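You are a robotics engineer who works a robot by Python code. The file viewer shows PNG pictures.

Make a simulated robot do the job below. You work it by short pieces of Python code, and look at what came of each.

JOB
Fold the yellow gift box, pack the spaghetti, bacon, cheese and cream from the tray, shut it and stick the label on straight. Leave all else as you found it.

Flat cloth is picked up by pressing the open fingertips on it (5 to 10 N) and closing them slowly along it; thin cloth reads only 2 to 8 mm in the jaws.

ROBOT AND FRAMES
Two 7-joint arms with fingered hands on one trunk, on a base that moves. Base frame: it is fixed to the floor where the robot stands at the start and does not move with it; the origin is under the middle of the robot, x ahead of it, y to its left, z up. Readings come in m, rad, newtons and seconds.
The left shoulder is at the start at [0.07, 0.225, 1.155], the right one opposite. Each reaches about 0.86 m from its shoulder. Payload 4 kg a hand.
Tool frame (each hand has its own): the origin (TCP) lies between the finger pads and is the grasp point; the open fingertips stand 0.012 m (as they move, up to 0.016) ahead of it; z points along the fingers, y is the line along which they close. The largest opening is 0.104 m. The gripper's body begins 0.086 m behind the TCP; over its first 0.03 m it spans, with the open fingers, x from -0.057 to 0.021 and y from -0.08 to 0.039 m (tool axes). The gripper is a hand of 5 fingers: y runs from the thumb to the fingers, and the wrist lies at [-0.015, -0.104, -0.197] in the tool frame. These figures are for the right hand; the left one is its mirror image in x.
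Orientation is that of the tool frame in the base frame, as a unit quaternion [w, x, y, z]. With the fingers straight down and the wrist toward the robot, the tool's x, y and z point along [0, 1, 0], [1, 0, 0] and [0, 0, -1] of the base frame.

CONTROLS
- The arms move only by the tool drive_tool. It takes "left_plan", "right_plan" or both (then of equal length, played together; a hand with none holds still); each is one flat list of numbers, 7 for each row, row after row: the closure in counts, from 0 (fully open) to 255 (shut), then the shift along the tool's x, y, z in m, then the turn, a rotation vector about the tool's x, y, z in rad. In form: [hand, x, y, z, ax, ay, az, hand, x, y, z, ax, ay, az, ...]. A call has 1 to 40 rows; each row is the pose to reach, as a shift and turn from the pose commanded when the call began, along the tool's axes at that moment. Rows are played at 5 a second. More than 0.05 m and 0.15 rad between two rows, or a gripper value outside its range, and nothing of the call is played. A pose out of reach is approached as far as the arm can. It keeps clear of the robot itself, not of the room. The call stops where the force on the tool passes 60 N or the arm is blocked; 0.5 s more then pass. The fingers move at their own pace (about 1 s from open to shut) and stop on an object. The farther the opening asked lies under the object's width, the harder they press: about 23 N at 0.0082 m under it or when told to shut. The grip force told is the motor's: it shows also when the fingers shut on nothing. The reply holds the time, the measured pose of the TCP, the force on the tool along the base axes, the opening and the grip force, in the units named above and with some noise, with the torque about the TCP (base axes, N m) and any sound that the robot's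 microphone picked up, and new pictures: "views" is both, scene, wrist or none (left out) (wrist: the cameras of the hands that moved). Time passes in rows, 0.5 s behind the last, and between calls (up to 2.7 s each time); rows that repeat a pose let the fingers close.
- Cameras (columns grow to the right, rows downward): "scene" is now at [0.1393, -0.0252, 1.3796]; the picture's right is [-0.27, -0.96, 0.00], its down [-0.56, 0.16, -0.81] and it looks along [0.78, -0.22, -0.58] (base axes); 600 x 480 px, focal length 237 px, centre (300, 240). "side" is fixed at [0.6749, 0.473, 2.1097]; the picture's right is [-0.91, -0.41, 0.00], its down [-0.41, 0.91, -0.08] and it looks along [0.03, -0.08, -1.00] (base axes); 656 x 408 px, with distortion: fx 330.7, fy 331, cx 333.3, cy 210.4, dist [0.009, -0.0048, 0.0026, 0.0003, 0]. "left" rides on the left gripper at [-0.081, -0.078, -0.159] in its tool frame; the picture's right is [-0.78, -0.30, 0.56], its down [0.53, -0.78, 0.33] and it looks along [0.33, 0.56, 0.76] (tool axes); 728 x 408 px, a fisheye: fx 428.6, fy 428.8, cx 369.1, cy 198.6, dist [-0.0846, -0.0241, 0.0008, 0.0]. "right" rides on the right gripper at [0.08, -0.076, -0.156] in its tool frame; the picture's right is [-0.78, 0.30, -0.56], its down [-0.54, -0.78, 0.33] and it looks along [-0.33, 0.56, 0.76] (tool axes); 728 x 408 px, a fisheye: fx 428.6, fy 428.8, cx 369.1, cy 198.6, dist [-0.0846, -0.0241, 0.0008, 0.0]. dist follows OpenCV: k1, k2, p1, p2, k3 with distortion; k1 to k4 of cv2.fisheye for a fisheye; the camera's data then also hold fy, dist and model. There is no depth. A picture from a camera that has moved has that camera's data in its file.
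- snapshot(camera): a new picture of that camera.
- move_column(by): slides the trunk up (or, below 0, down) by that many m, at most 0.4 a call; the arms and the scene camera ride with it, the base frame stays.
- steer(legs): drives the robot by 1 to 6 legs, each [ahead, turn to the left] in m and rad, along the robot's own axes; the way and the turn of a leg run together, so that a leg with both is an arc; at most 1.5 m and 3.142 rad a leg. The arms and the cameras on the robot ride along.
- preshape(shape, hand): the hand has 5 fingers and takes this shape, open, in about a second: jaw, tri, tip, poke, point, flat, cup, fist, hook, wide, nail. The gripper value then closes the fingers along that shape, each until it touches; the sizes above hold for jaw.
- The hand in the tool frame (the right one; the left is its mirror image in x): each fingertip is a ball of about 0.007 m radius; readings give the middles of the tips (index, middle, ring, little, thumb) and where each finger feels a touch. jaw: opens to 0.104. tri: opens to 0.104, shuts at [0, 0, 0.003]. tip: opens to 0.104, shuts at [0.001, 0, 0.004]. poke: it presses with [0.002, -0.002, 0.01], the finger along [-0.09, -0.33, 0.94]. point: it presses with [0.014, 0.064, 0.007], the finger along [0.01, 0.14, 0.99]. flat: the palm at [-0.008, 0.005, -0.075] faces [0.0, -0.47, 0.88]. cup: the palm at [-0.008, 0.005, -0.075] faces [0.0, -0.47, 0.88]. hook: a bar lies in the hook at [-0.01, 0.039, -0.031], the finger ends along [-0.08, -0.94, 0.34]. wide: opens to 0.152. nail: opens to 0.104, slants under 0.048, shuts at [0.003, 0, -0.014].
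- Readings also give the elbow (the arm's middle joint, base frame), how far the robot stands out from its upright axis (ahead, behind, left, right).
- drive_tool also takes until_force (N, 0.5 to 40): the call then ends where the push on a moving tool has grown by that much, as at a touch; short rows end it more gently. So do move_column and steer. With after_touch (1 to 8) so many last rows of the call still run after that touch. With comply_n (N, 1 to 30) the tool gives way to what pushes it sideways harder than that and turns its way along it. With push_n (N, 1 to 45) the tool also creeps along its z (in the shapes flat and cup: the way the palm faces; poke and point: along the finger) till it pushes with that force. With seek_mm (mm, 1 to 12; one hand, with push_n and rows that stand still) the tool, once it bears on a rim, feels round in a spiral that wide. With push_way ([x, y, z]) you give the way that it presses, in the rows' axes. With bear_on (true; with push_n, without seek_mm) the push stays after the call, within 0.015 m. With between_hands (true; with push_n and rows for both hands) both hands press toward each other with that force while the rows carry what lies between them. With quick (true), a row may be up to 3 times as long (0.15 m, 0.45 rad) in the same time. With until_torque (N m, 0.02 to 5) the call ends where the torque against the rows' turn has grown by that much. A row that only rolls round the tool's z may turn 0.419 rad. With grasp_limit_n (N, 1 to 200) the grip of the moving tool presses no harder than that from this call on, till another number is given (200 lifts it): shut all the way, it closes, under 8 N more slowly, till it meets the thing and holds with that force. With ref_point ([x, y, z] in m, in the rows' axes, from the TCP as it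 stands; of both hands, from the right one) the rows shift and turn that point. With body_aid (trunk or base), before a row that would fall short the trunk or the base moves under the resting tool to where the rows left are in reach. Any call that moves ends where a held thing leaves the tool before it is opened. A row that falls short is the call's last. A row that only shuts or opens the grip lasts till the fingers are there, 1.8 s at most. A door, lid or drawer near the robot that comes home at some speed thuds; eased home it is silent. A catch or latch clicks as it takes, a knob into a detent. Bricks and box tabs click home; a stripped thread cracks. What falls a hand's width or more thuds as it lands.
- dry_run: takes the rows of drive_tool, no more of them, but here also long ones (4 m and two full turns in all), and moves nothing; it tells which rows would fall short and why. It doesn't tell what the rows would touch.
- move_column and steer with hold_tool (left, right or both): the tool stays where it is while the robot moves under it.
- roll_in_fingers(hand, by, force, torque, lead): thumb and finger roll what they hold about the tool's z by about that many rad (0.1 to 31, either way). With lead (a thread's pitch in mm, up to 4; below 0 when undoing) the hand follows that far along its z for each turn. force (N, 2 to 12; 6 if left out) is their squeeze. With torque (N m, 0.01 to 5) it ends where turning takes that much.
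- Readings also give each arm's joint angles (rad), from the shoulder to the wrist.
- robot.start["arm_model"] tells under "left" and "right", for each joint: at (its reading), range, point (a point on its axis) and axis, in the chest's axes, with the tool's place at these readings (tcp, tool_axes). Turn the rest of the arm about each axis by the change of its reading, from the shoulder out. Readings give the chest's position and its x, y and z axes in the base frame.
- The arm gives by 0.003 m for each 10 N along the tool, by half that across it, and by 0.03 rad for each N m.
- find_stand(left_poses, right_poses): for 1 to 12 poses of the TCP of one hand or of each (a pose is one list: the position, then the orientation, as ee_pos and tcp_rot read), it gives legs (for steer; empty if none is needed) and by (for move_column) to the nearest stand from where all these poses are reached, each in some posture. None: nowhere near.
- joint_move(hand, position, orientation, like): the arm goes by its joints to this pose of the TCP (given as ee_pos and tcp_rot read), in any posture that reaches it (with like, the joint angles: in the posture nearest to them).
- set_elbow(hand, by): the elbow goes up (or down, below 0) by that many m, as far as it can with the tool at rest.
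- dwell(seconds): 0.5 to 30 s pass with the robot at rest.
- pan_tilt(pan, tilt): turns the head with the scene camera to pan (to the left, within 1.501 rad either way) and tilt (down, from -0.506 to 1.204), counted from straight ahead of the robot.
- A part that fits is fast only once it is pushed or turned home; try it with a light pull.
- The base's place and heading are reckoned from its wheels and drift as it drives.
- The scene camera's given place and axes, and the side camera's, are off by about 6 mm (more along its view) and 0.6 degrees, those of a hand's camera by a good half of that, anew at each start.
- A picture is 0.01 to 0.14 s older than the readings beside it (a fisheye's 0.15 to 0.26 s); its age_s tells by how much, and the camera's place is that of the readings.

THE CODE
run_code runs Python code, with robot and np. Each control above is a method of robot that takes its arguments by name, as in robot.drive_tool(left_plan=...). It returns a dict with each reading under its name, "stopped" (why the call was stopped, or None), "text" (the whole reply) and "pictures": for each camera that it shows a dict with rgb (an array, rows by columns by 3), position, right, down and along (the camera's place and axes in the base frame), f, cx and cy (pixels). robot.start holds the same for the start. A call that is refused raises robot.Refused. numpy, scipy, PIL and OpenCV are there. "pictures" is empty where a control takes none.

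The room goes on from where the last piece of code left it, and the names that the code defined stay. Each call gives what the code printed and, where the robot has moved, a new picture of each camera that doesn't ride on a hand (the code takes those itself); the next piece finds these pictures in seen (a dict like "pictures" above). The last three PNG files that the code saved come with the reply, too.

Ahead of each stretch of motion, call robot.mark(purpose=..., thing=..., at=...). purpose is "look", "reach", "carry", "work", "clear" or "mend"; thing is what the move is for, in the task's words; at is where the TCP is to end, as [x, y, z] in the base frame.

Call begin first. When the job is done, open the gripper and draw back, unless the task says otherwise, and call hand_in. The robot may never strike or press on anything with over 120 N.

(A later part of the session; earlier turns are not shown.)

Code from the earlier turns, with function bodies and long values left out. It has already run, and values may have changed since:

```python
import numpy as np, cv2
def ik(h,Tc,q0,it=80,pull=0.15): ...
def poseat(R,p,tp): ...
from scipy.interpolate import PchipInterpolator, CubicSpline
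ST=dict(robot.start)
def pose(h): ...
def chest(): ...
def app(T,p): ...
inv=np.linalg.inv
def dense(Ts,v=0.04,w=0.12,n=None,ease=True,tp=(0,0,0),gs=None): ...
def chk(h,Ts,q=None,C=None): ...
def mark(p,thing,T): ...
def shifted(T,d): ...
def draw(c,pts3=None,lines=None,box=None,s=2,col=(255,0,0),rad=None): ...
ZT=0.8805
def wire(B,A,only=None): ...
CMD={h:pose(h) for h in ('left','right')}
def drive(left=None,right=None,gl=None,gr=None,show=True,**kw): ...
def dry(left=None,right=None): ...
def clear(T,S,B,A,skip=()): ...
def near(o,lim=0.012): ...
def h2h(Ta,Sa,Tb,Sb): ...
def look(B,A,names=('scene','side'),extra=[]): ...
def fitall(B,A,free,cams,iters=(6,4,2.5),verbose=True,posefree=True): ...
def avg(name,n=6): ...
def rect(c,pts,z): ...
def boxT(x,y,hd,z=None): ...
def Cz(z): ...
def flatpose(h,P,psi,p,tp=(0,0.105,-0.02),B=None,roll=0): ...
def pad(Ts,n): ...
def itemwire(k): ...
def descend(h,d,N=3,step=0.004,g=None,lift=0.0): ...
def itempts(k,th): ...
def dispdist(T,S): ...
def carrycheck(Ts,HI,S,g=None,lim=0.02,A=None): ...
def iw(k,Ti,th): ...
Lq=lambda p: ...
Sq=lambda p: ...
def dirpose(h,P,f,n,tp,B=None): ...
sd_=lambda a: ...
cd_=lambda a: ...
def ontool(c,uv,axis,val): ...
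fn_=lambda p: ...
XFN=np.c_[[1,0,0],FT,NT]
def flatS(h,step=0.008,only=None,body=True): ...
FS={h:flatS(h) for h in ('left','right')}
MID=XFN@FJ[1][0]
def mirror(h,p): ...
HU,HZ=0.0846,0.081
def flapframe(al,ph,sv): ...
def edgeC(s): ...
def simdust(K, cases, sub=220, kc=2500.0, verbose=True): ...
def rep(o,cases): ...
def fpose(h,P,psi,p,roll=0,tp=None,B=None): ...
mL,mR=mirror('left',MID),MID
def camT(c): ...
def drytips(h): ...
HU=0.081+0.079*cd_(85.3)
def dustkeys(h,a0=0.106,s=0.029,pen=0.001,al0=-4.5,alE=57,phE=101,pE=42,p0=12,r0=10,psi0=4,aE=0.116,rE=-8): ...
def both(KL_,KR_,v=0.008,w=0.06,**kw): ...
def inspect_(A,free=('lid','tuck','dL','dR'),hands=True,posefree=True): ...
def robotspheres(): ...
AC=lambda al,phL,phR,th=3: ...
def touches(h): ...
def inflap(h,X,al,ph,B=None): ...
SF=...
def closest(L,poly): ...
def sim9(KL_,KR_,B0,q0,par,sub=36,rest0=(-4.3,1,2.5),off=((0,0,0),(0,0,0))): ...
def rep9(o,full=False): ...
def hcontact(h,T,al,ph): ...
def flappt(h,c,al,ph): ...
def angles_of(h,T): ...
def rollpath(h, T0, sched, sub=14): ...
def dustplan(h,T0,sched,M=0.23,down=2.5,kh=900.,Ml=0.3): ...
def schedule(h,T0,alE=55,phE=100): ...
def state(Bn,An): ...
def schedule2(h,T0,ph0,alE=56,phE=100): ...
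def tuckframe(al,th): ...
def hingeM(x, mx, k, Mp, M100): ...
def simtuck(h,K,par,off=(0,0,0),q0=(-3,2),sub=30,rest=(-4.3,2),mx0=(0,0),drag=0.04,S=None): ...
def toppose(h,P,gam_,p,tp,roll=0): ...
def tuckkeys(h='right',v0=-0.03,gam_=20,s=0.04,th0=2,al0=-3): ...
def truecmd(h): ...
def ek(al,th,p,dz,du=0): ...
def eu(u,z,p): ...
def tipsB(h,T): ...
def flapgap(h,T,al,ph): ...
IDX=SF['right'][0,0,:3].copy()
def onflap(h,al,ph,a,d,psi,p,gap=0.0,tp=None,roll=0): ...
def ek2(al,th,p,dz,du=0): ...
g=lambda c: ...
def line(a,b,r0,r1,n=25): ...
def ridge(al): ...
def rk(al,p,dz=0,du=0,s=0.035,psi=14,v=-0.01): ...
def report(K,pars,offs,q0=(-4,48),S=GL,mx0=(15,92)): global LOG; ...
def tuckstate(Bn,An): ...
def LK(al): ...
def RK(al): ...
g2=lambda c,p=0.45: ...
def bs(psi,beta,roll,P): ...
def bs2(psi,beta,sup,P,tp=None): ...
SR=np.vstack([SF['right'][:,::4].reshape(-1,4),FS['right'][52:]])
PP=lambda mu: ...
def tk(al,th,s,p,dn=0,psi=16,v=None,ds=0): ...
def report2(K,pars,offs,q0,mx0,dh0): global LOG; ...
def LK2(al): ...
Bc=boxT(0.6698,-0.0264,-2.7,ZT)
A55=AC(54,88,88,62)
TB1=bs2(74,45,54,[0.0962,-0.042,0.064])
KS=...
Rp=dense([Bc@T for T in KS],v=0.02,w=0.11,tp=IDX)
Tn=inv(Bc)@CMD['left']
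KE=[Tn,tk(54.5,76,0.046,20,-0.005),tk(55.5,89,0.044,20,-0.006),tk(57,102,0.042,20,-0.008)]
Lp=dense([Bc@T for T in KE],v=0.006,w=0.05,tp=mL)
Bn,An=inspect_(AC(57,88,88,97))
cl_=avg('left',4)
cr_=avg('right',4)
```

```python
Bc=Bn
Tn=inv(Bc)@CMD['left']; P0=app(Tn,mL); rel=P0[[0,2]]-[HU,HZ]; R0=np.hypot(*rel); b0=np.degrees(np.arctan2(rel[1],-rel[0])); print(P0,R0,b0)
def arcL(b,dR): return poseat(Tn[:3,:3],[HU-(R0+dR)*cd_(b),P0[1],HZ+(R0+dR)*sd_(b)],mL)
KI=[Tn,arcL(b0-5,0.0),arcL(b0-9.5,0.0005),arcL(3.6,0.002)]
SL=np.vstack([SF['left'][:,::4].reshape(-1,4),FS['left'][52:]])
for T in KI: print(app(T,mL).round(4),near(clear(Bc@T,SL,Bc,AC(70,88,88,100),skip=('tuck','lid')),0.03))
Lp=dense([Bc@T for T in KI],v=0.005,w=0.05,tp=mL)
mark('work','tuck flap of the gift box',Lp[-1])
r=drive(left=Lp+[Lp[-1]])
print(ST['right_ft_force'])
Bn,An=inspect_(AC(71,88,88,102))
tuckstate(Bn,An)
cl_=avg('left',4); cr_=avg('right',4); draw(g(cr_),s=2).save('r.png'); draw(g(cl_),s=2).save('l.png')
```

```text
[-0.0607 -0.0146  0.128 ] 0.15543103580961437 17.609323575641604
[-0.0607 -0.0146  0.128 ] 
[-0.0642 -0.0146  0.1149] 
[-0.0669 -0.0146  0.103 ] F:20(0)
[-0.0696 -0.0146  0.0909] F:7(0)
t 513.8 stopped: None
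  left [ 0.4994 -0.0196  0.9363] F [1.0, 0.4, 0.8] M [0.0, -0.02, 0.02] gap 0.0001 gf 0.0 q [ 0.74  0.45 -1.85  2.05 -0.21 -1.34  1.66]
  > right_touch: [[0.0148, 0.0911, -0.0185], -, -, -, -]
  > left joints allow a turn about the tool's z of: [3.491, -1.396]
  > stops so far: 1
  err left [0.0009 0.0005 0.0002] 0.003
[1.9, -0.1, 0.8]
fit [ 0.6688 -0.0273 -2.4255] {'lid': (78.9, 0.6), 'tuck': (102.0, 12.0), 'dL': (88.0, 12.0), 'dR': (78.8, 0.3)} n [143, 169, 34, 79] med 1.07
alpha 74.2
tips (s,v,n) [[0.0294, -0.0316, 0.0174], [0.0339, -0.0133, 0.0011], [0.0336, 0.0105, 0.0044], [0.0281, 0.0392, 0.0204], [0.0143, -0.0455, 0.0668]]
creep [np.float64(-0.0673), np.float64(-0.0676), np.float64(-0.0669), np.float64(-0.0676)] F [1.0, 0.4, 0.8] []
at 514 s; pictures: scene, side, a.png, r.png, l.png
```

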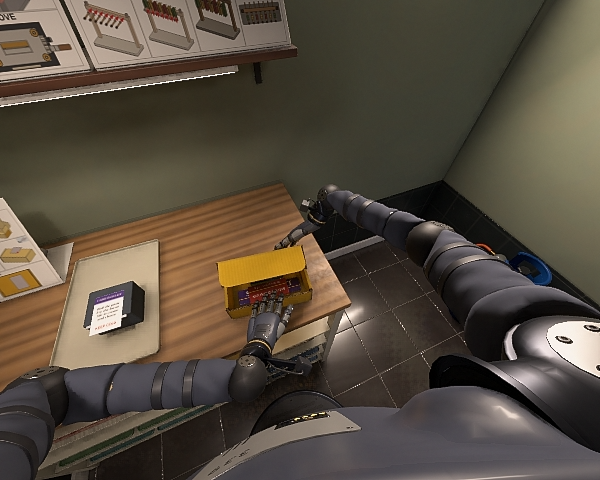

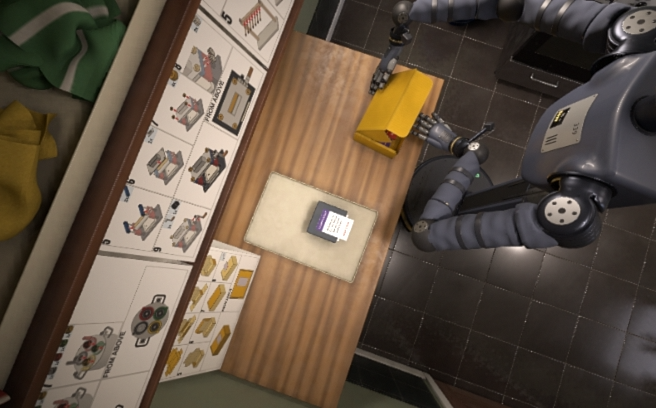

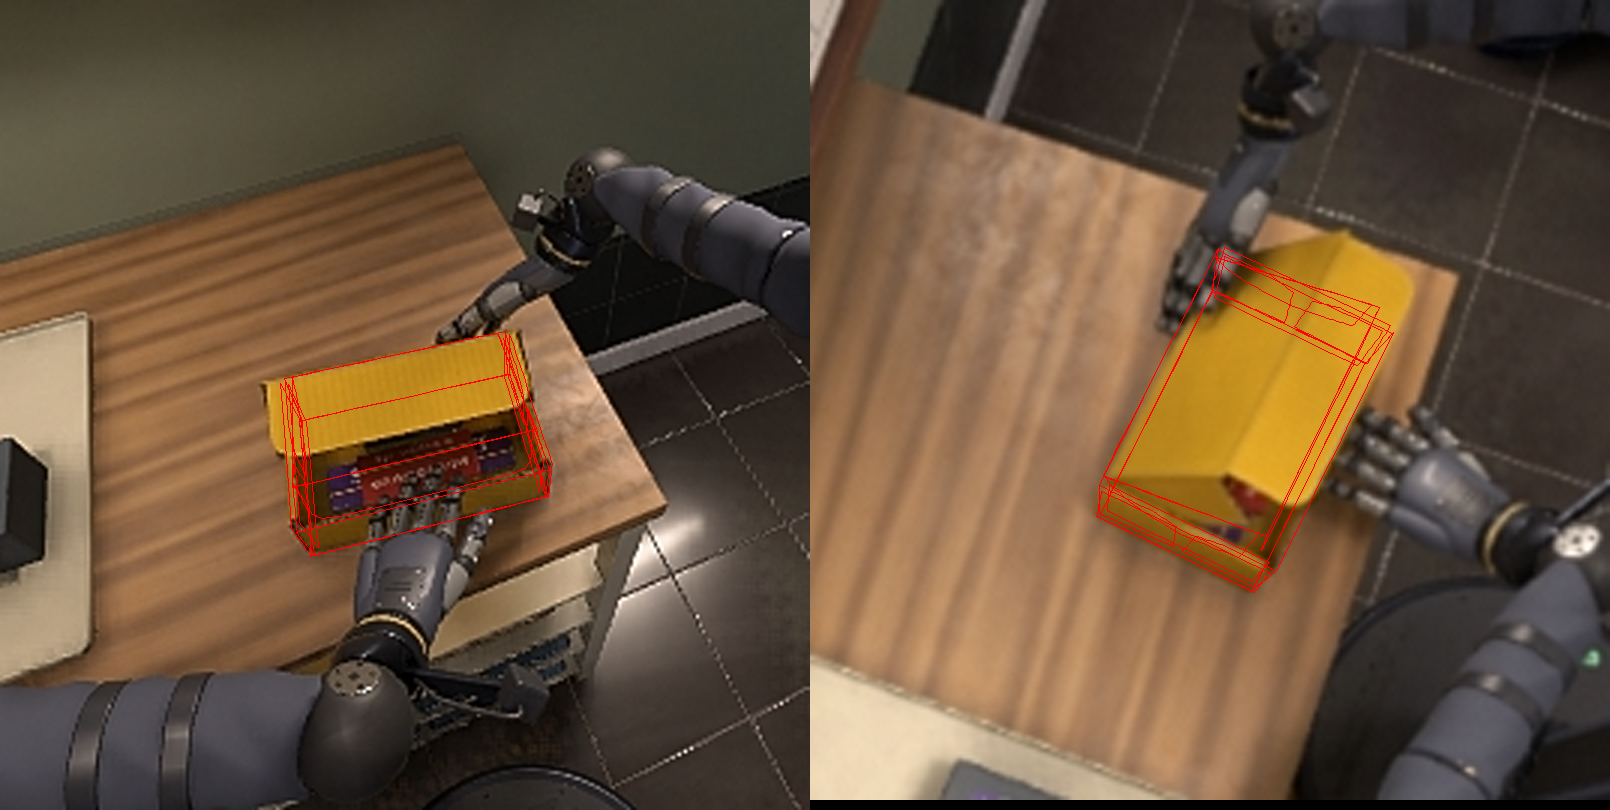

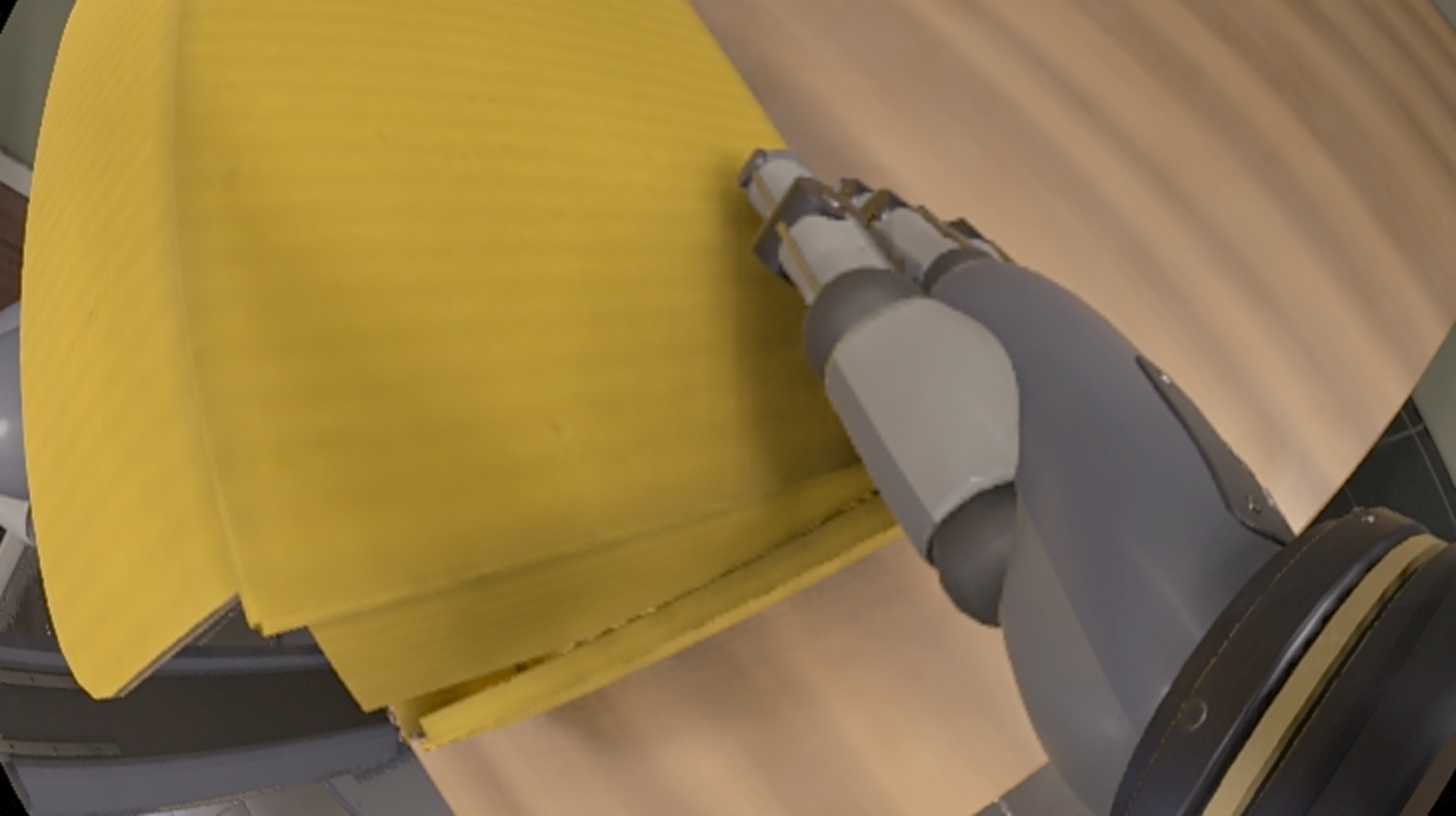

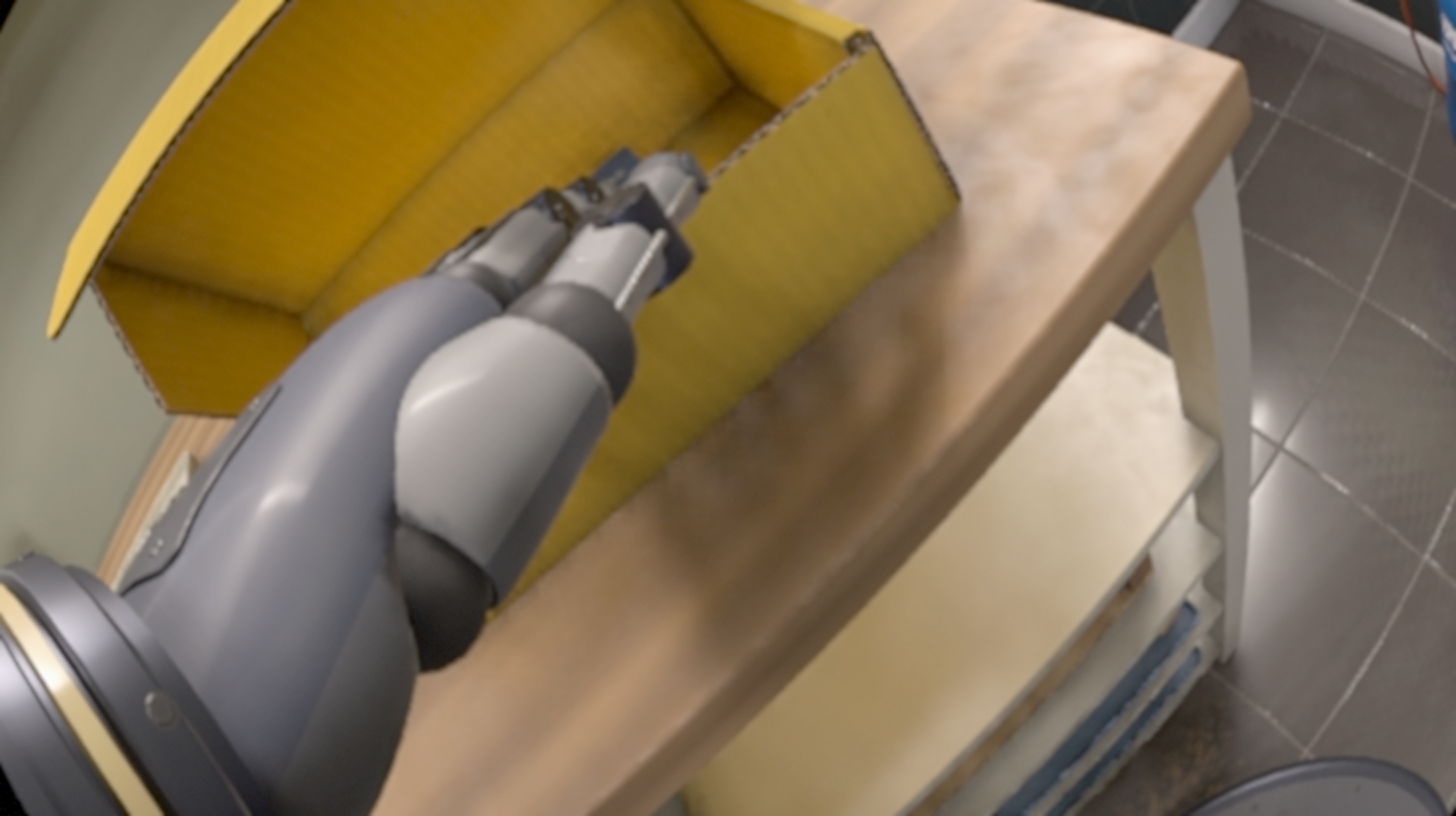

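```python
cams=[avg('scene',5),avg('side',5),avg('left',4),avg('right',4)]
Bn,An=fitall(Bc,AC(37,88,88,60),['lid','tuck','dL','dR'],cams); print('alpha',An['lid']+An['B']-90)
Bn2,An2=fitall(Bc,AC(37,88,88,60),['lid','tuck','dL','dR','B','F'],cams); print('alpha',An2['lid']+An2['B']-90)
look(Bn,An)
draw(g(cams[3]),lines=wire(Bn,An),s=2).save('r.png'); draw(g(cams[2]),lines=wire(Bn,An),s=2).save('l.png')
Tr_,ftr,n_,e_=truecmd('right'); print(app(inv(Bn)@pose('right'),ftr).round(4),(ftr@XFN).round(4),touches('right'))
```

```text
fit [ 0.668  -0.0271 -2.9523] {'lid': (41.0, 0.1), 'tuck': (61.4, 0.2), 'dL': (85.2, 0.8), 'dR': (89.0, 1.2)} n [309, 223, 75, 104] med 0.54
alpha 36.265472425445594
fit [ 0.6716 -0.0273 -3.0236] {'lid': (37.3, 0.3), 'tuck': (62.3, 0.2), 'dL': (86.5, 0.7), 'dR': (90.3, 0.9), 'B': (88.7, 0.2), 'F': (85.3, 0.6)} n [310, 242, 78, 103] med 0.74
alpha 36.03838312708736
[[ 0.0946 -0.0408  0.0636]
 [ 0.1088 -0.0492  0.0438]
 [ 0.1149 -0.0716  0.0379]
 [ 0.1198 -0.1036  0.0427]
 [ 0.0766 -0.0508  0.1138]] [[ 0.012   0.0729 -0.0649]
 [-0.011   0.084  -0.0678]
 [-0.0328  0.0742 -0.0669]
 [-0.0549  0.05   -0.0675]
 [ 0.041   0.0272 -0.0679]] [(0, array([ 0.0148,  0.0911, -0.0185]))]
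at 514 s; pictures: scene, side, a.png, r.png, l.png
```

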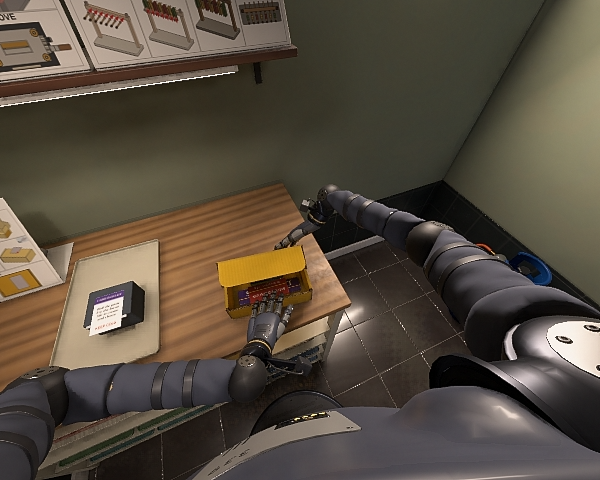

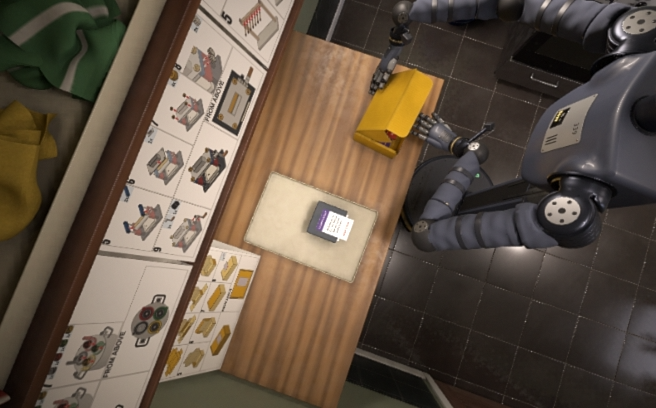

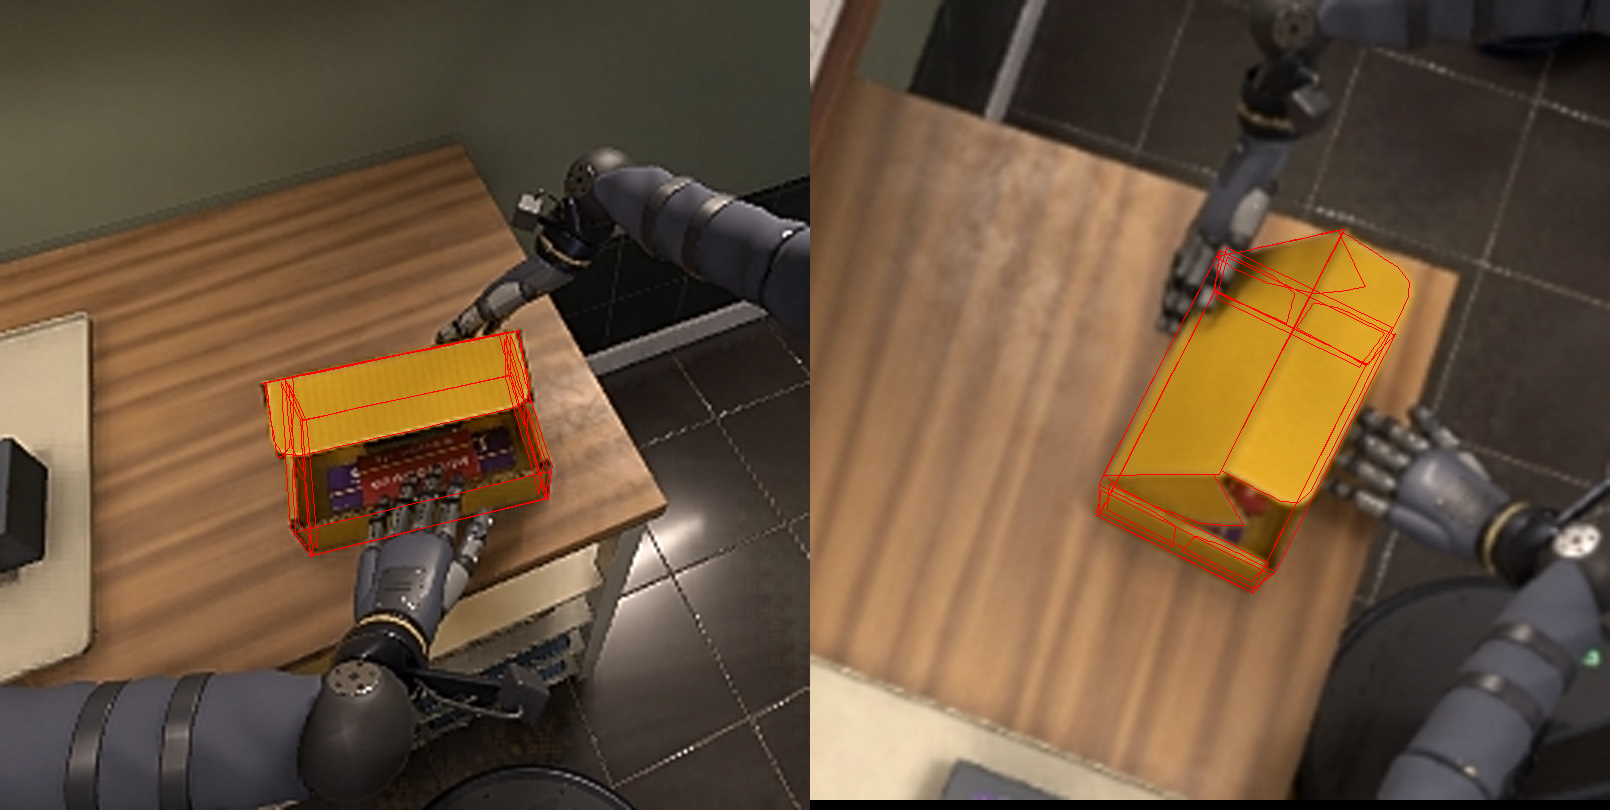

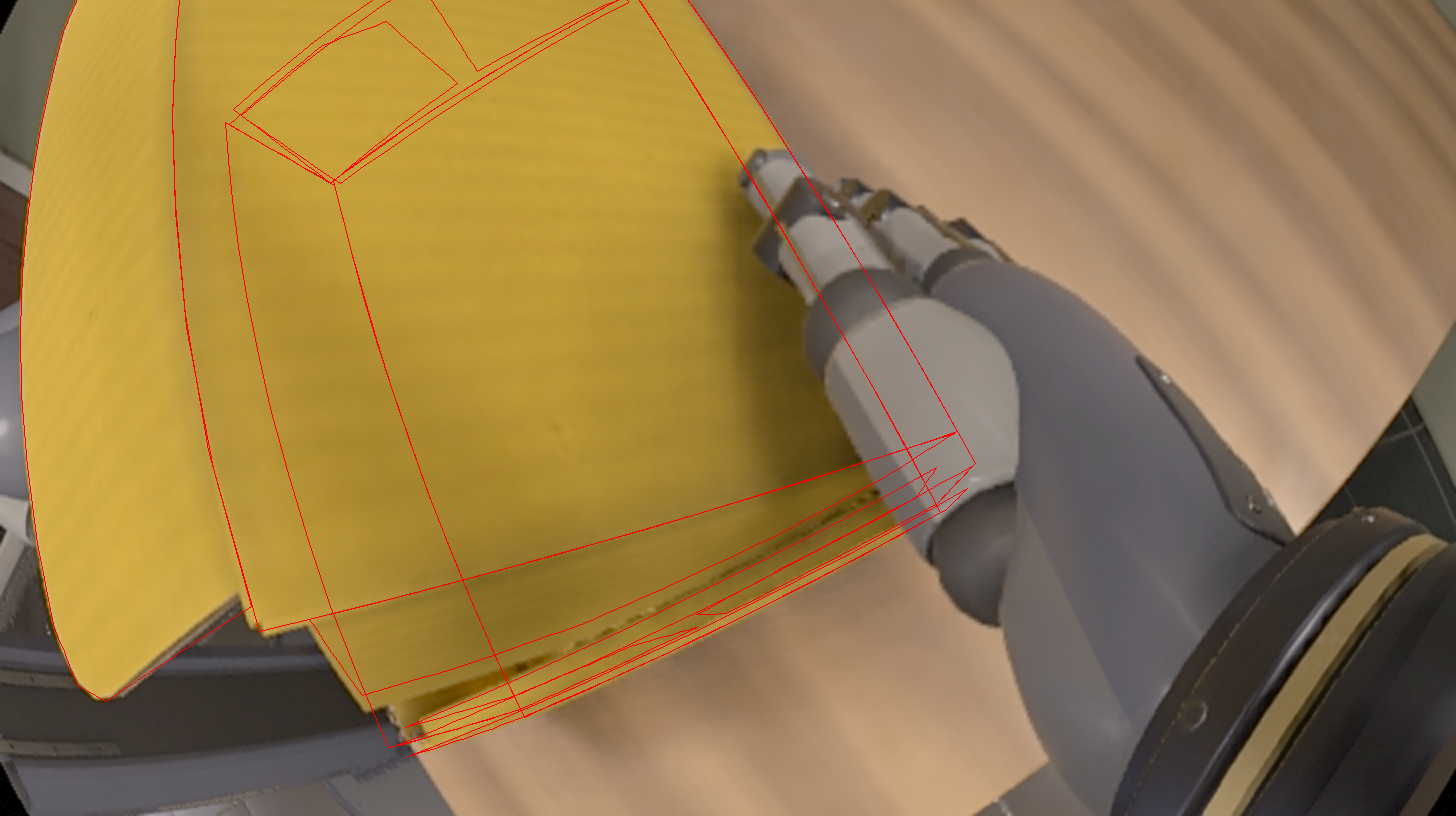

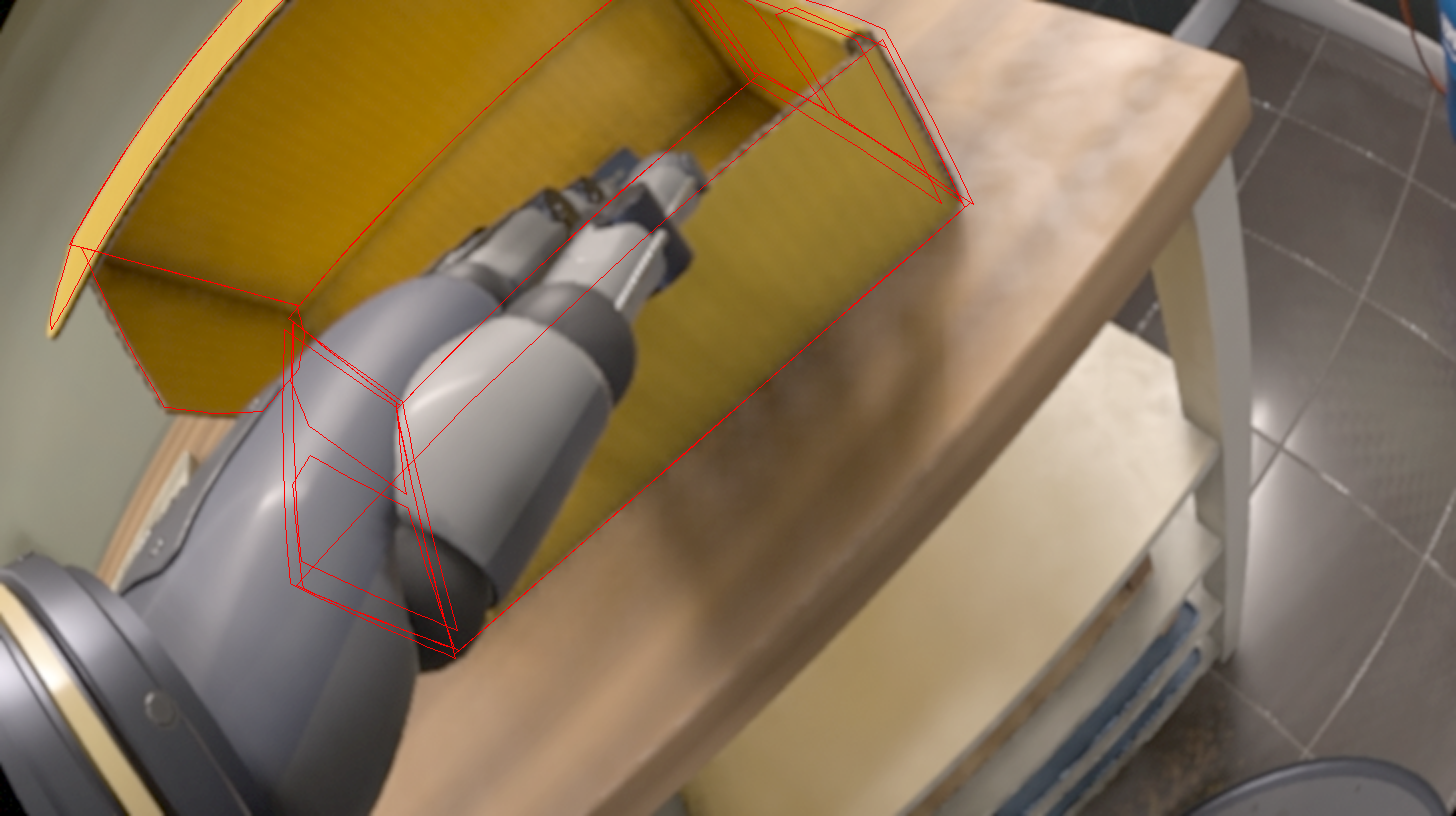

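```python
Bc=boxT(0.6712,-0.0272,-3.0,ZT)
def lidgap(h,T,al,S=None):
    S=(SR if h=='right' else SL) if S is None else S
    ea=np.array([-sd_(al),0,cd_(al)]); eo=np.array([cd_(al),0,sd_(al)]); X=app(T,S[:,:3])-[HU,0,HZ]; a=X@ea; n=X@eo
    e=np.hypot(np.maximum(0,np.maximum(-a,a-0.158)),np.maximum(0,abs(X[:,1])-0.114)); gp=np.where(e>0,np.hypot(e,n),n)-S[:,3]-0.0015; j=gp.argmin(); return gp[j],j,a[j],X[j,1]
def onlid(al,a,v,psi,beta,sup,gap=0.0):
    ea=np.array([-sd_(al),0,cd_(al)]); eo=np.array([cd_(al),0,sd_(al)]); off=0.04
    for _ in range(30):
        T=bs2(psi,beta,sup,np.array([HU,v,HZ])+ea*a+eo*off,MID); gp=lidgap('right',T,al); off-=0.8*(gp[0]-gap)
    return T,gp
qR=np.array(ST['right_joint angles'])
KLid=[]
for al,a,psi,beta,sup,gp in [(36,0.088,72,38,42,0.008),(40,0.088,72,37,40,0.0),(50,0.088,70,34,30,-0.001),(59,0.088,68,31,22,-0.002),(66,0.090,66,29,17,-0.002),(74,0.093,64,27,12,-0.002),(82,0.098,62,25,6,-0.002),(90,0.103,60,23,0,-0.002)]:
    T,gi=onlid(al,a,-0.035,psi,beta,sup,gp); KLid.append(T); qR,e,m=ik('right',inv(chest())@Bc@T,qR,60,0.05)
    ea=np.array([-sd_(al),0,cd_(al)]); eo=np.array([cd_(al),0,sd_(al)]); X=tipsB('right',T)-[HU,0,HZ]
    print(al,'first',gi[1],'a %.3f v %.3f'%gi[2:],'tips a',(X@ea).round(3),'gap',(X@eo-0.0085).round(3),'q',qR.round(2),'e %.3f m %.2f'%(e,m))
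```

```text
36 first 0 a 0.112 v -0.030 tips a [0.112 0.088 0.076 0.076 0.162] gap [0.008 0.01  0.015 0.022 0.011] q [ 0.91  0.75 -1.07  1.55  1.66 -1.25 -0.02] e 0.000 m 0.76
40 first 0 a 0.112 v -0.030 tips a [0.112 0.088 0.075 0.075 0.162] gap [0.    0.001 0.005 0.014 0.005] q [ 0.87  0.78 -1.07  1.59  1.64 -1.21 -0.05] e 0.000 m 0.80
50 first 0 a 0.112 v -0.031 tips a [0.112 0.088 0.074 0.072 0.161] gap [-0.001 -0.001  0.005  0.014  0.006] q [ 0.79  0.83 -1.07  1.69  1.55 -1.1  -0.14] e 0.000 m 0.83
59 first 13 a 0.088 v -0.035 tips a [0.112 0.088 0.073 0.069 0.16 ] gap [-0.002 -0.002  0.003  0.013  0.007] q [ 0.72  0.86 -1.07  1.75  1.46 -0.98 -0.21] e 0.000 m 0.76
66 first 13 a 0.090 v -0.035 tips a [0.114 0.09  0.075 0.07  0.161] gap [-0.001 -0.002  0.003  0.013  0.01 ] q [ 0.65  0.89 -1.06  1.8   1.37 -0.89 -0.22] e 0.000 m 0.71
74 first 13 a 0.093 v -0.035 tips a [0.117 0.093 0.078 0.072 0.164] gap [ 0.    -0.002  0.002  0.012  0.014] q [ 0.59  0.9  -1.06  1.84  1.27 -0.8  -0.23] e 0.000 m 0.67
82 first 13 a 0.098 v -0.035 tips a [0.122 0.098 0.082 0.076 0.168] gap [ 0.001 -0.002  0.002  0.011  0.017] q [ 0.51  0.92 -1.06  1.87  1.13 -0.71 -0.22] e 0.000 m 0.64
90 first 13 a 0.103 v -0.035 tips a [0.127 0.103 0.087 0.08  0.172] gap [ 0.002 -0.002  0.001  0.011  0.02 ] q [ 0.44  0.91 -1.05  1.89  0.96 -0.62 -0.19] e 0.000 m 0.63
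at 514 s; pictures: none, as the robot has not moved
```

```python
LIDK={36:(0.080,72,38,42),40:(0.080,72,37,40),50:(0.080,70,34,30),59:(0.080,68,31,22),66:(0.083,66,29,17),74:(0.088,64,27,12),82:(0.095,62,25,6),90:(0.103,60,23,0)}
def RL(al,gap=-0.002):
    A_=sorted(LIDK); p=[float(PchipInterpolator(A_,[LIDK[k][i] for k in A_])(al)) for i in range(4)]
    return onlid(al,p[0],-0.035,*p[1:],gap)[0]
T0=inv(Bc)@CMD['right']
KR1=[T0,bs2(74,44,52,[0.106,-0.042,0.080]),bs2(73,42,48,[0.092,-0.037,0.135]),RL(36,0.012)]
Ra=dense([Bc@T for T in KR1],v=0.017,w=0.1,tp=IDX); Rb=dense([Bc@T for T in [RL(36,0.012),RL(39,0),RL(50,-0.001),RL(59)]],v=0.007,w=0.06,tp=mR)
Rp=Ra+Rb
vL=-0.012
KL1=[inv(Bc)@CMD['left'],toppose('left',[-0.105,vL,0.102],16,20,MID),toppose('left',[-0.136,vL,0.128],16,21,MID),toppose('left',[-0.134,vL,0.156],16,22,MID)]
Lp=pad(dense([Bc@T for T in KL1],v=0.011,w=0.1,tp=mL),len(Rp))
for i,(a,b) in enumerate(zip(Lp,Rp)):
    Tb_=inv(Bc)@b; al=next(x for x in np.arange(36,95,0.5) if lidgap('right',Tb_,x)[0]>-0.0005 or i<len(Ra))
    print(i,al,app(Tb_,IDX).round(3),near(clear(b,SR,Bc,AC(al,88,88,61.5)),0.012),'|',app(inv(Bc)@a,mL).round(3),near(clear(a,SL,Bc,AC(al,88,88,61.5)),0.02),'h2h %.3f'%h2h(a,FS['left'],b,FS['right']))
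r=dry(left=Lp,right=Rp)
```

```text
0 36.0 [ 0.1   -0.041  0.069] lid:4(52) B:5(0) | [-0.076 -0.015  0.092] F:6(26) h2h 0.146
1 36.0 [ 0.106 -0.042  0.08 ] B:10(0) lid:10(0) | [-0.085 -0.014  0.094] F:5(13) h2h 0.162
2 36.0 [ 0.105 -0.041  0.094]  | [-0.095 -0.013  0.097] F:9(13) h2h 0.171
3 36.0 [ 0.101 -0.04   0.11 ]  | [-0.104 -0.012  0.101] F:17(13) h2h 0.179
4 36.0 [ 0.096 -0.038  0.125]  | [-0.113 -0.012  0.106]  h2h 0.185
5 36.0 [ 0.09  -0.037  0.138]  | [-0.123 -0.012  0.112]  h2h 0.191
6 36.0 [ 0.082 -0.035  0.149]  | [-0.132 -0.012  0.119]  h2h 0.191
7 36.0 [ 0.071 -0.033  0.16 ]  | [-0.136 -0.012  0.127]  h2h 0.185
8 36.0 [ 0.058 -0.032  0.169]  | [-0.136 -0.012  0.135]  h2h 0.172
9 36.0 [ 0.048 -0.03   0.175]  | [-0.135 -0.012  0.145]  h2h 0.160
10 36.0 [ 0.043 -0.03   0.177] lid:12(0) | [-0.135 -0.012  0.153]  h2h 0.152
11 36.0 [ 0.04  -0.03   0.175] lid:9(0) tuck:10(52) | [-0.134 -0.012  0.156]  h2h 0.148
12 36.0 [ 0.036 -0.03   0.172] lid:3(0) tuck:4(52) | [-0.134 -0.012  0.156]  h2h 0.142
13 37.5 [ 0.031 -0.03   0.169] lid:0(0) tuck:2(52) | [-0.134 -0.012  0.156]  h2h 0.136
14 40.5 [ 0.026 -0.03   0.165] lid:-0(0) tuck:4(52) | [-0.134 -0.012  0.156]  h2h 0.130
15 43.5 [ 0.022 -0.031  0.162] lid:-0(0) tuck:5(52) | [-0.134 -0.012  0.156]  h2h 0.124
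16 46.0 [ 0.018 -0.031  0.159] lid:-0(0) tuck:5(52) | [-0.134 -0.012  0.156]  h2h 0.118
17 49.0 [ 0.015 -0.031  0.156] lid:0(0) tuck:6(52) | [-0.134 -0.012  0.156]  h2h 0.112
18 51.5 [ 0.011 -0.031  0.152] lid:-0(0) tuck:6(52) | [-0.134 -0.012  0.156]  h2h 0.107
19 54.5 [ 0.008 -0.032  0.148] lid:-0(13) tuck:8(52) | [-0.134 -0.012  0.156]  h2h 0.102
20 57.5 [ 0.005 -0.032  0.145] lid:0(13) tuck:9(52) | [-0.134 -0.012  0.156]  h2h 0.097
21 59.5 [ 0.002 -0.032  0.142] lid:-0(13) tuck:10(52) | [-0.134 -0.012  0.156]  h2h 0.094
22 60.5 [ 0.002 -0.032  0.14 ] lid:0(13) tuck:10(52) | [-0.134 -0.012  0.156]  h2h 0.093
dry: every row is in reach
left fingertips at the last pose, as now bent (base frame): [[0.52, -0.049, 1.042], [0.537, -0.032, 1.036], [0.534, -0.008, 1.037], [0.521, 0.022, 1.044], [0.472, -0.061, 1.062]]
right fingertips at the last pose, as now bent (base frame): [[0.669, -0.06, 1.019], [0.692, -0.064, 1.008], [0.705, -0.084, 1.005], [0.713, -0.115, 1.011], [0.632, -0.079, 1.054]]
at 514 s; pictures: scene, side
```

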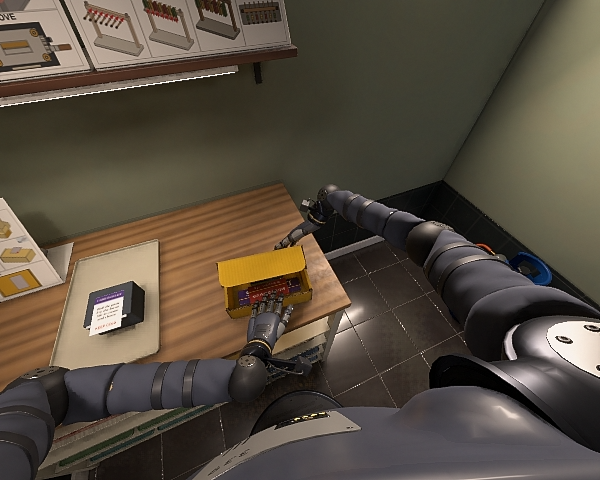

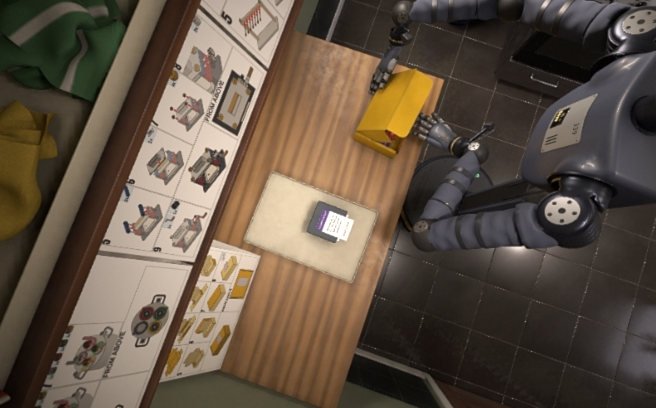

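```python
LIDK[36]=(0.092,72,38,42); LIDK[40]=(0.091,72,37,40); LIDK[50]=(0.086,70,34,30)
KR1=[T0,bs2(74,44,52,[0.106,-0.042,0.080]),bs2(73,42,48,[0.09,-0.037,0.14]),RL(36,0.012)]
Ra=dense([Bc@T for T in KR1],v=0.017,w=0.1,tp=IDX); Rb=dense([Bc@T for T in [RL(36,0.012),RL(39,0),RL(50,-0.001),RL(59)]],v=0.007,w=0.06,tp=mR)
Rp=Ra+Rb; Lp=pad(dense([Bc@T for T in KL1],v=0.011,w=0.1,tp=mL),len(Rp))
print(min(min(v[0] for v in clear(b,SR,Bc,AC(36,88,88,61.5)).values()) for b in Ra[1:]))
mark('mend','lid of the gift box (sprang back)',Rp[-1])
r=drive(left=Lp,right=Rp)
cams=[avg('scene',4),avg('side',4),avg('left',3),avg('right',3)]
Bn,An=fitall(Bc,AC(58,88,88,61.5),['lid','tuck','B'],cams); print('alpha',An['lid']+An['B']-90); look(Bn,An)
print(touches('right'))
draw(g(cams[2]),lines=wire(Bn,An,only=('tuck','F')),s=2).save('l.png')
```

```text
0.00985092339453384
t 519.3 stopped: None
  left [ 0.4347 -0.0128  1.0022] F [0.0, -0.7, 0.0] M [-0.02, -0.01, -0.03] gap 0.0001 gf 0.0 q [ 0.71  0.44 -1.85  2.34 -0.21 -1.62  1.6 ]
  right [ 0.6167 -0.1407  1.0013] F [0.4, 0.8, 3.2] M [0.24, -0.18, -0.02] gap 0.096 gf 0.1 q [ 0.73  0.85 -1.08  1.72  1.48 -0.96 -0.24]
  > right_touch: [[0.0129, 0.0951, -0.02], [-0.0094, 0.1052, -0.0135], -, -, -]
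  > left joints allow a turn about the tool's z of: [3.142, 0.0]
  > right joints allow a turn about the tool's z of: [2.967, -2.793]
  > stops so far: 1
  err left [ 0.0001  0.0002 -0.0026] 0.002
  err right [-0.0001  0.0011  0.0006] 0.013
fit [ 0.6752 -0.0267 -2.9562] {'lid': (53.0, 0.3), 'tuck': (65.6, 0.4), 'B': (92.5, 0.2)} n [174, 307, 110, 126] med 0.77
alpha 55.54236291303758
[(0, array([ 0.0129,  0.0951, -0.02  ])), (1, array([-0.0094,  0.1052, -0.0135]))]
at 519 s; pictures: scene, side, a.png, l.png
```

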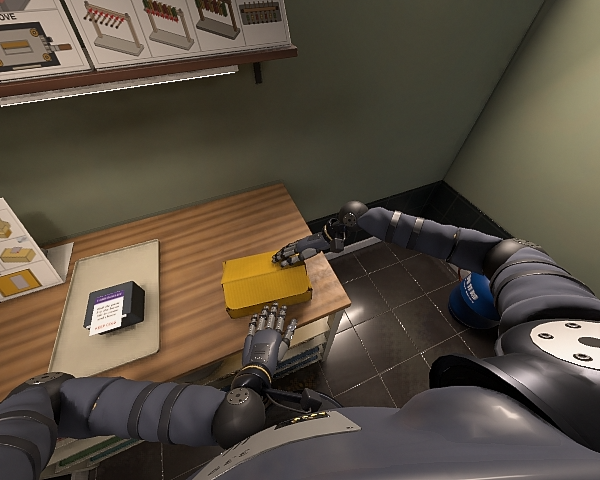

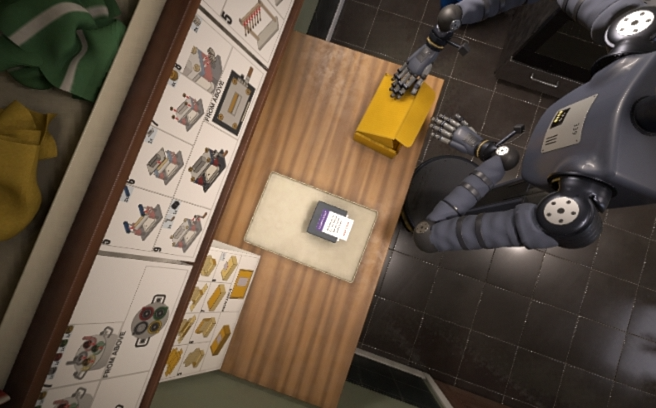

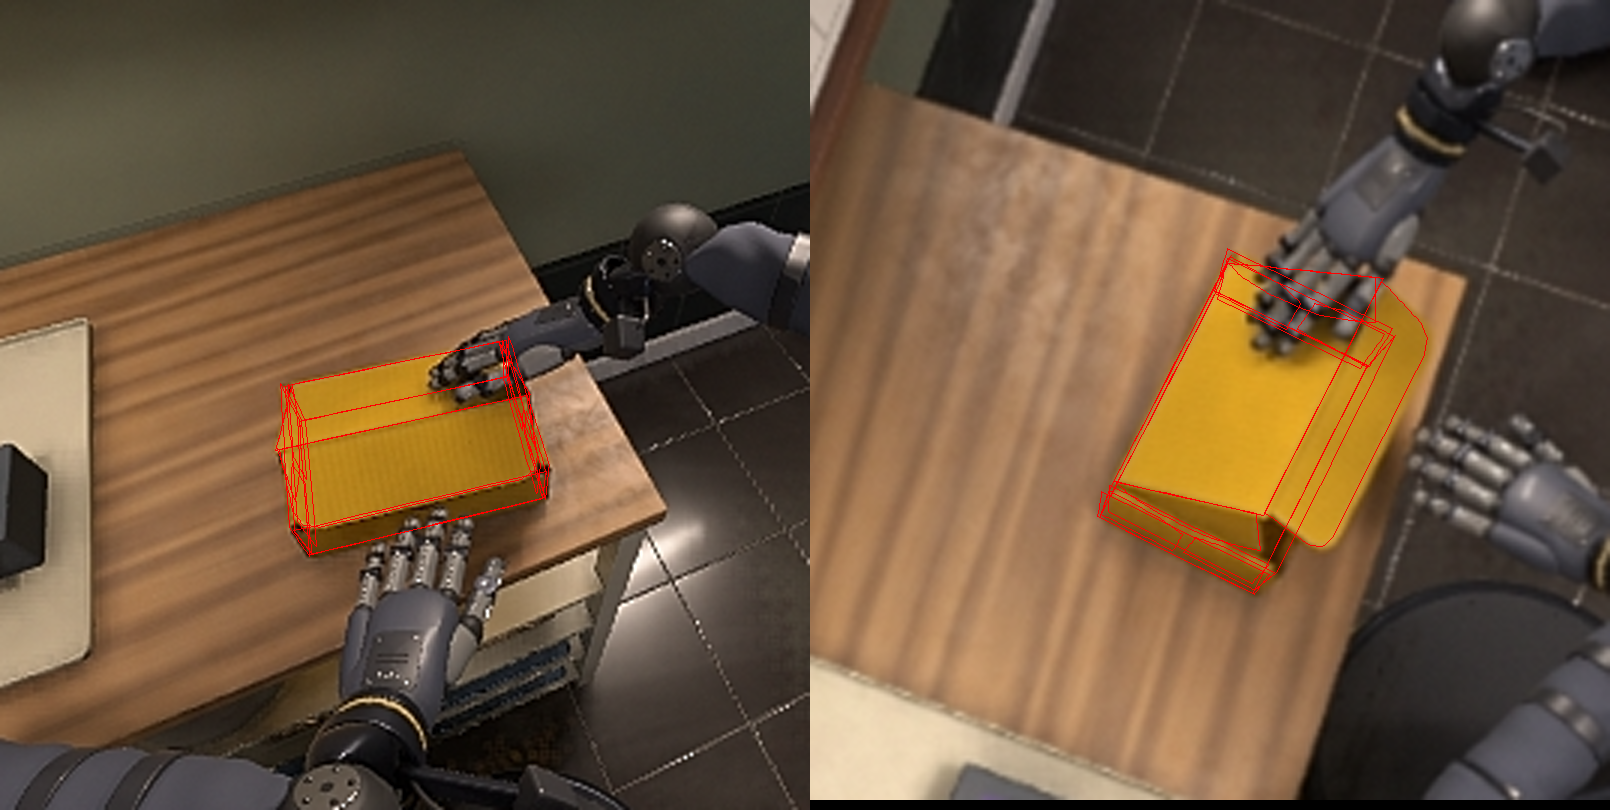

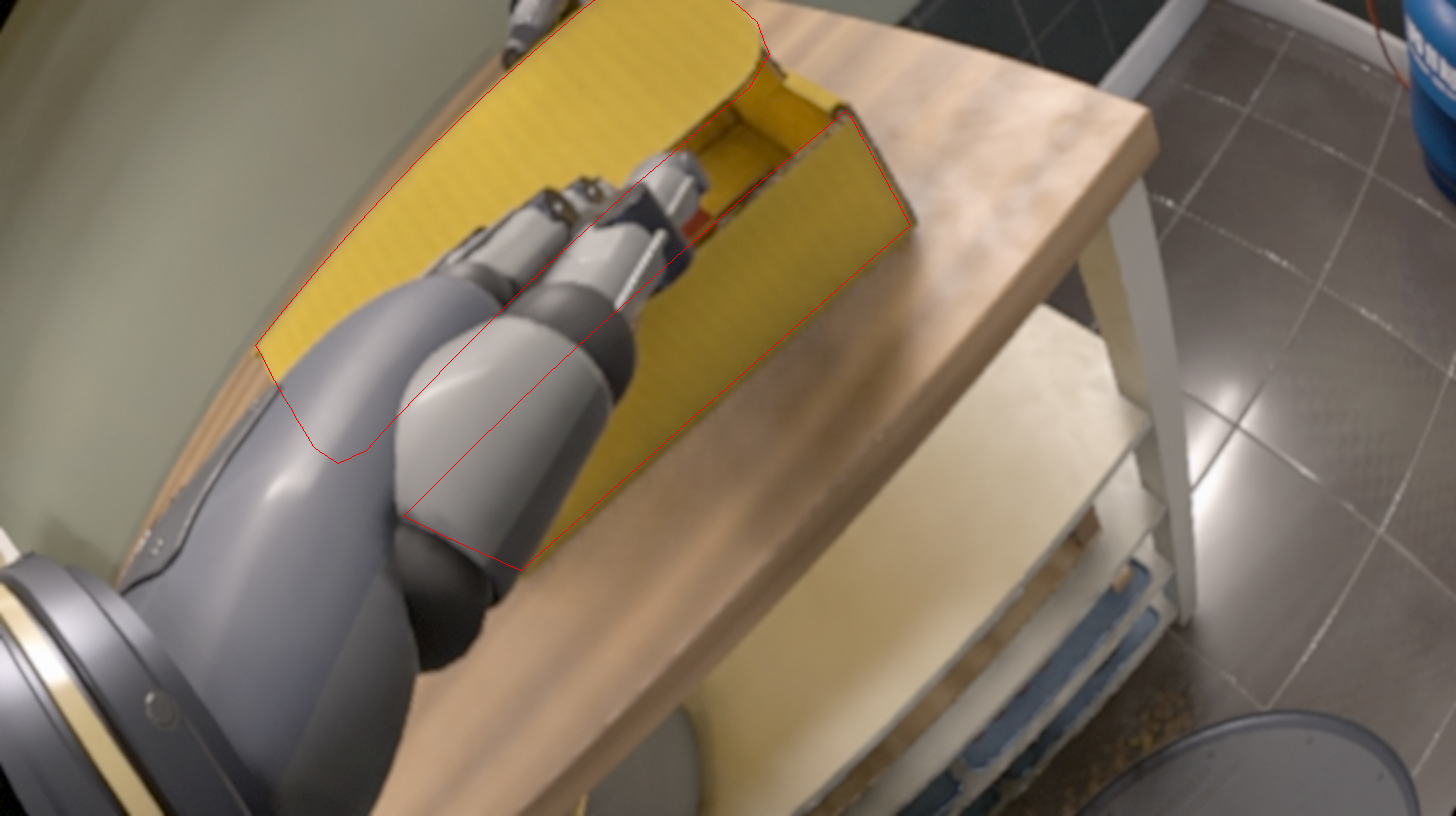

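```python
cams=[avg('scene',6),avg('side',6),avg('left',5),avg('right',5)]
for init in (AC(55,88,88,65),):
    A0={**init,'B':91.5,'lid':54}
    Bn,An=fitall(boxT(0.674,-0.0267,-2.95,ZT),A0,['lid','tuck','B','F'],cams); print('alpha',An['lid']+An['B']-90)
    B2,A2=fitall(Bn,An,['lid','tuck','B','F'],cams[:2]); print('alpha',A2['lid']+A2['B']-90)
    B2,A2=fitall(Bn,An,['lid','tuck','B','F'],cams[:3]); print('alpha',A2['lid']+A2['B']-90)
    B2,A2=fitall(Bn,An,['lid','tuck','B','F'],cams[:2]+cams[3:]); print('alpha',A2['lid']+A2['B']-90)
draw(g(cams[3]),lines=wire(Bn,An),s=2).save('r.png')
draw(g(cams[2]),lines=wire(Bn,An,only=('tuck','F','oR','iR')),box=(300,0,520,200),s=5).save('l.png')
```

```text
fit [ 0.6749 -0.0266 -2.8214] {'lid': (53.2, 0.3), 'tuck': (65.5, 0.4), 'B': (92.3, 0.3), 'F': (87.5, 0.9)} n [169, 312, 104, 112] med 0.8
alpha 55.53025377126448
fit [ 0.6758 -0.0272 -3.1078] {'lid': (52.5, 0.5), 'tuck': (60.6, 0.7), 'B': (93.3, 0.3), 'F': (85.4, 0.9)} n [184, 306] med 0.79
alpha 55.83267166655466
fit [ 0.6744 -0.0266 -3.1045] {'lid': (53.3, 0.3), 'tuck': (60.7, 0.7), 'B': (92.3, 0.3), 'F': (85.4, 0.9)} n [180, 288, 107] med 0.52
alpha 55.56188163961116
fit [ 0.6758 -0.0271 -2.784 ] {'lid': (51.6, 0.4), 'tuck': (64.5, 0.5), 'B': (93.0, 0.3), 'F': (88.8, 0.6)} n [182, 301, 122] med 0.72
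alpha 54.609666603057406
at 519 s; pictures: r.png, l.png
```

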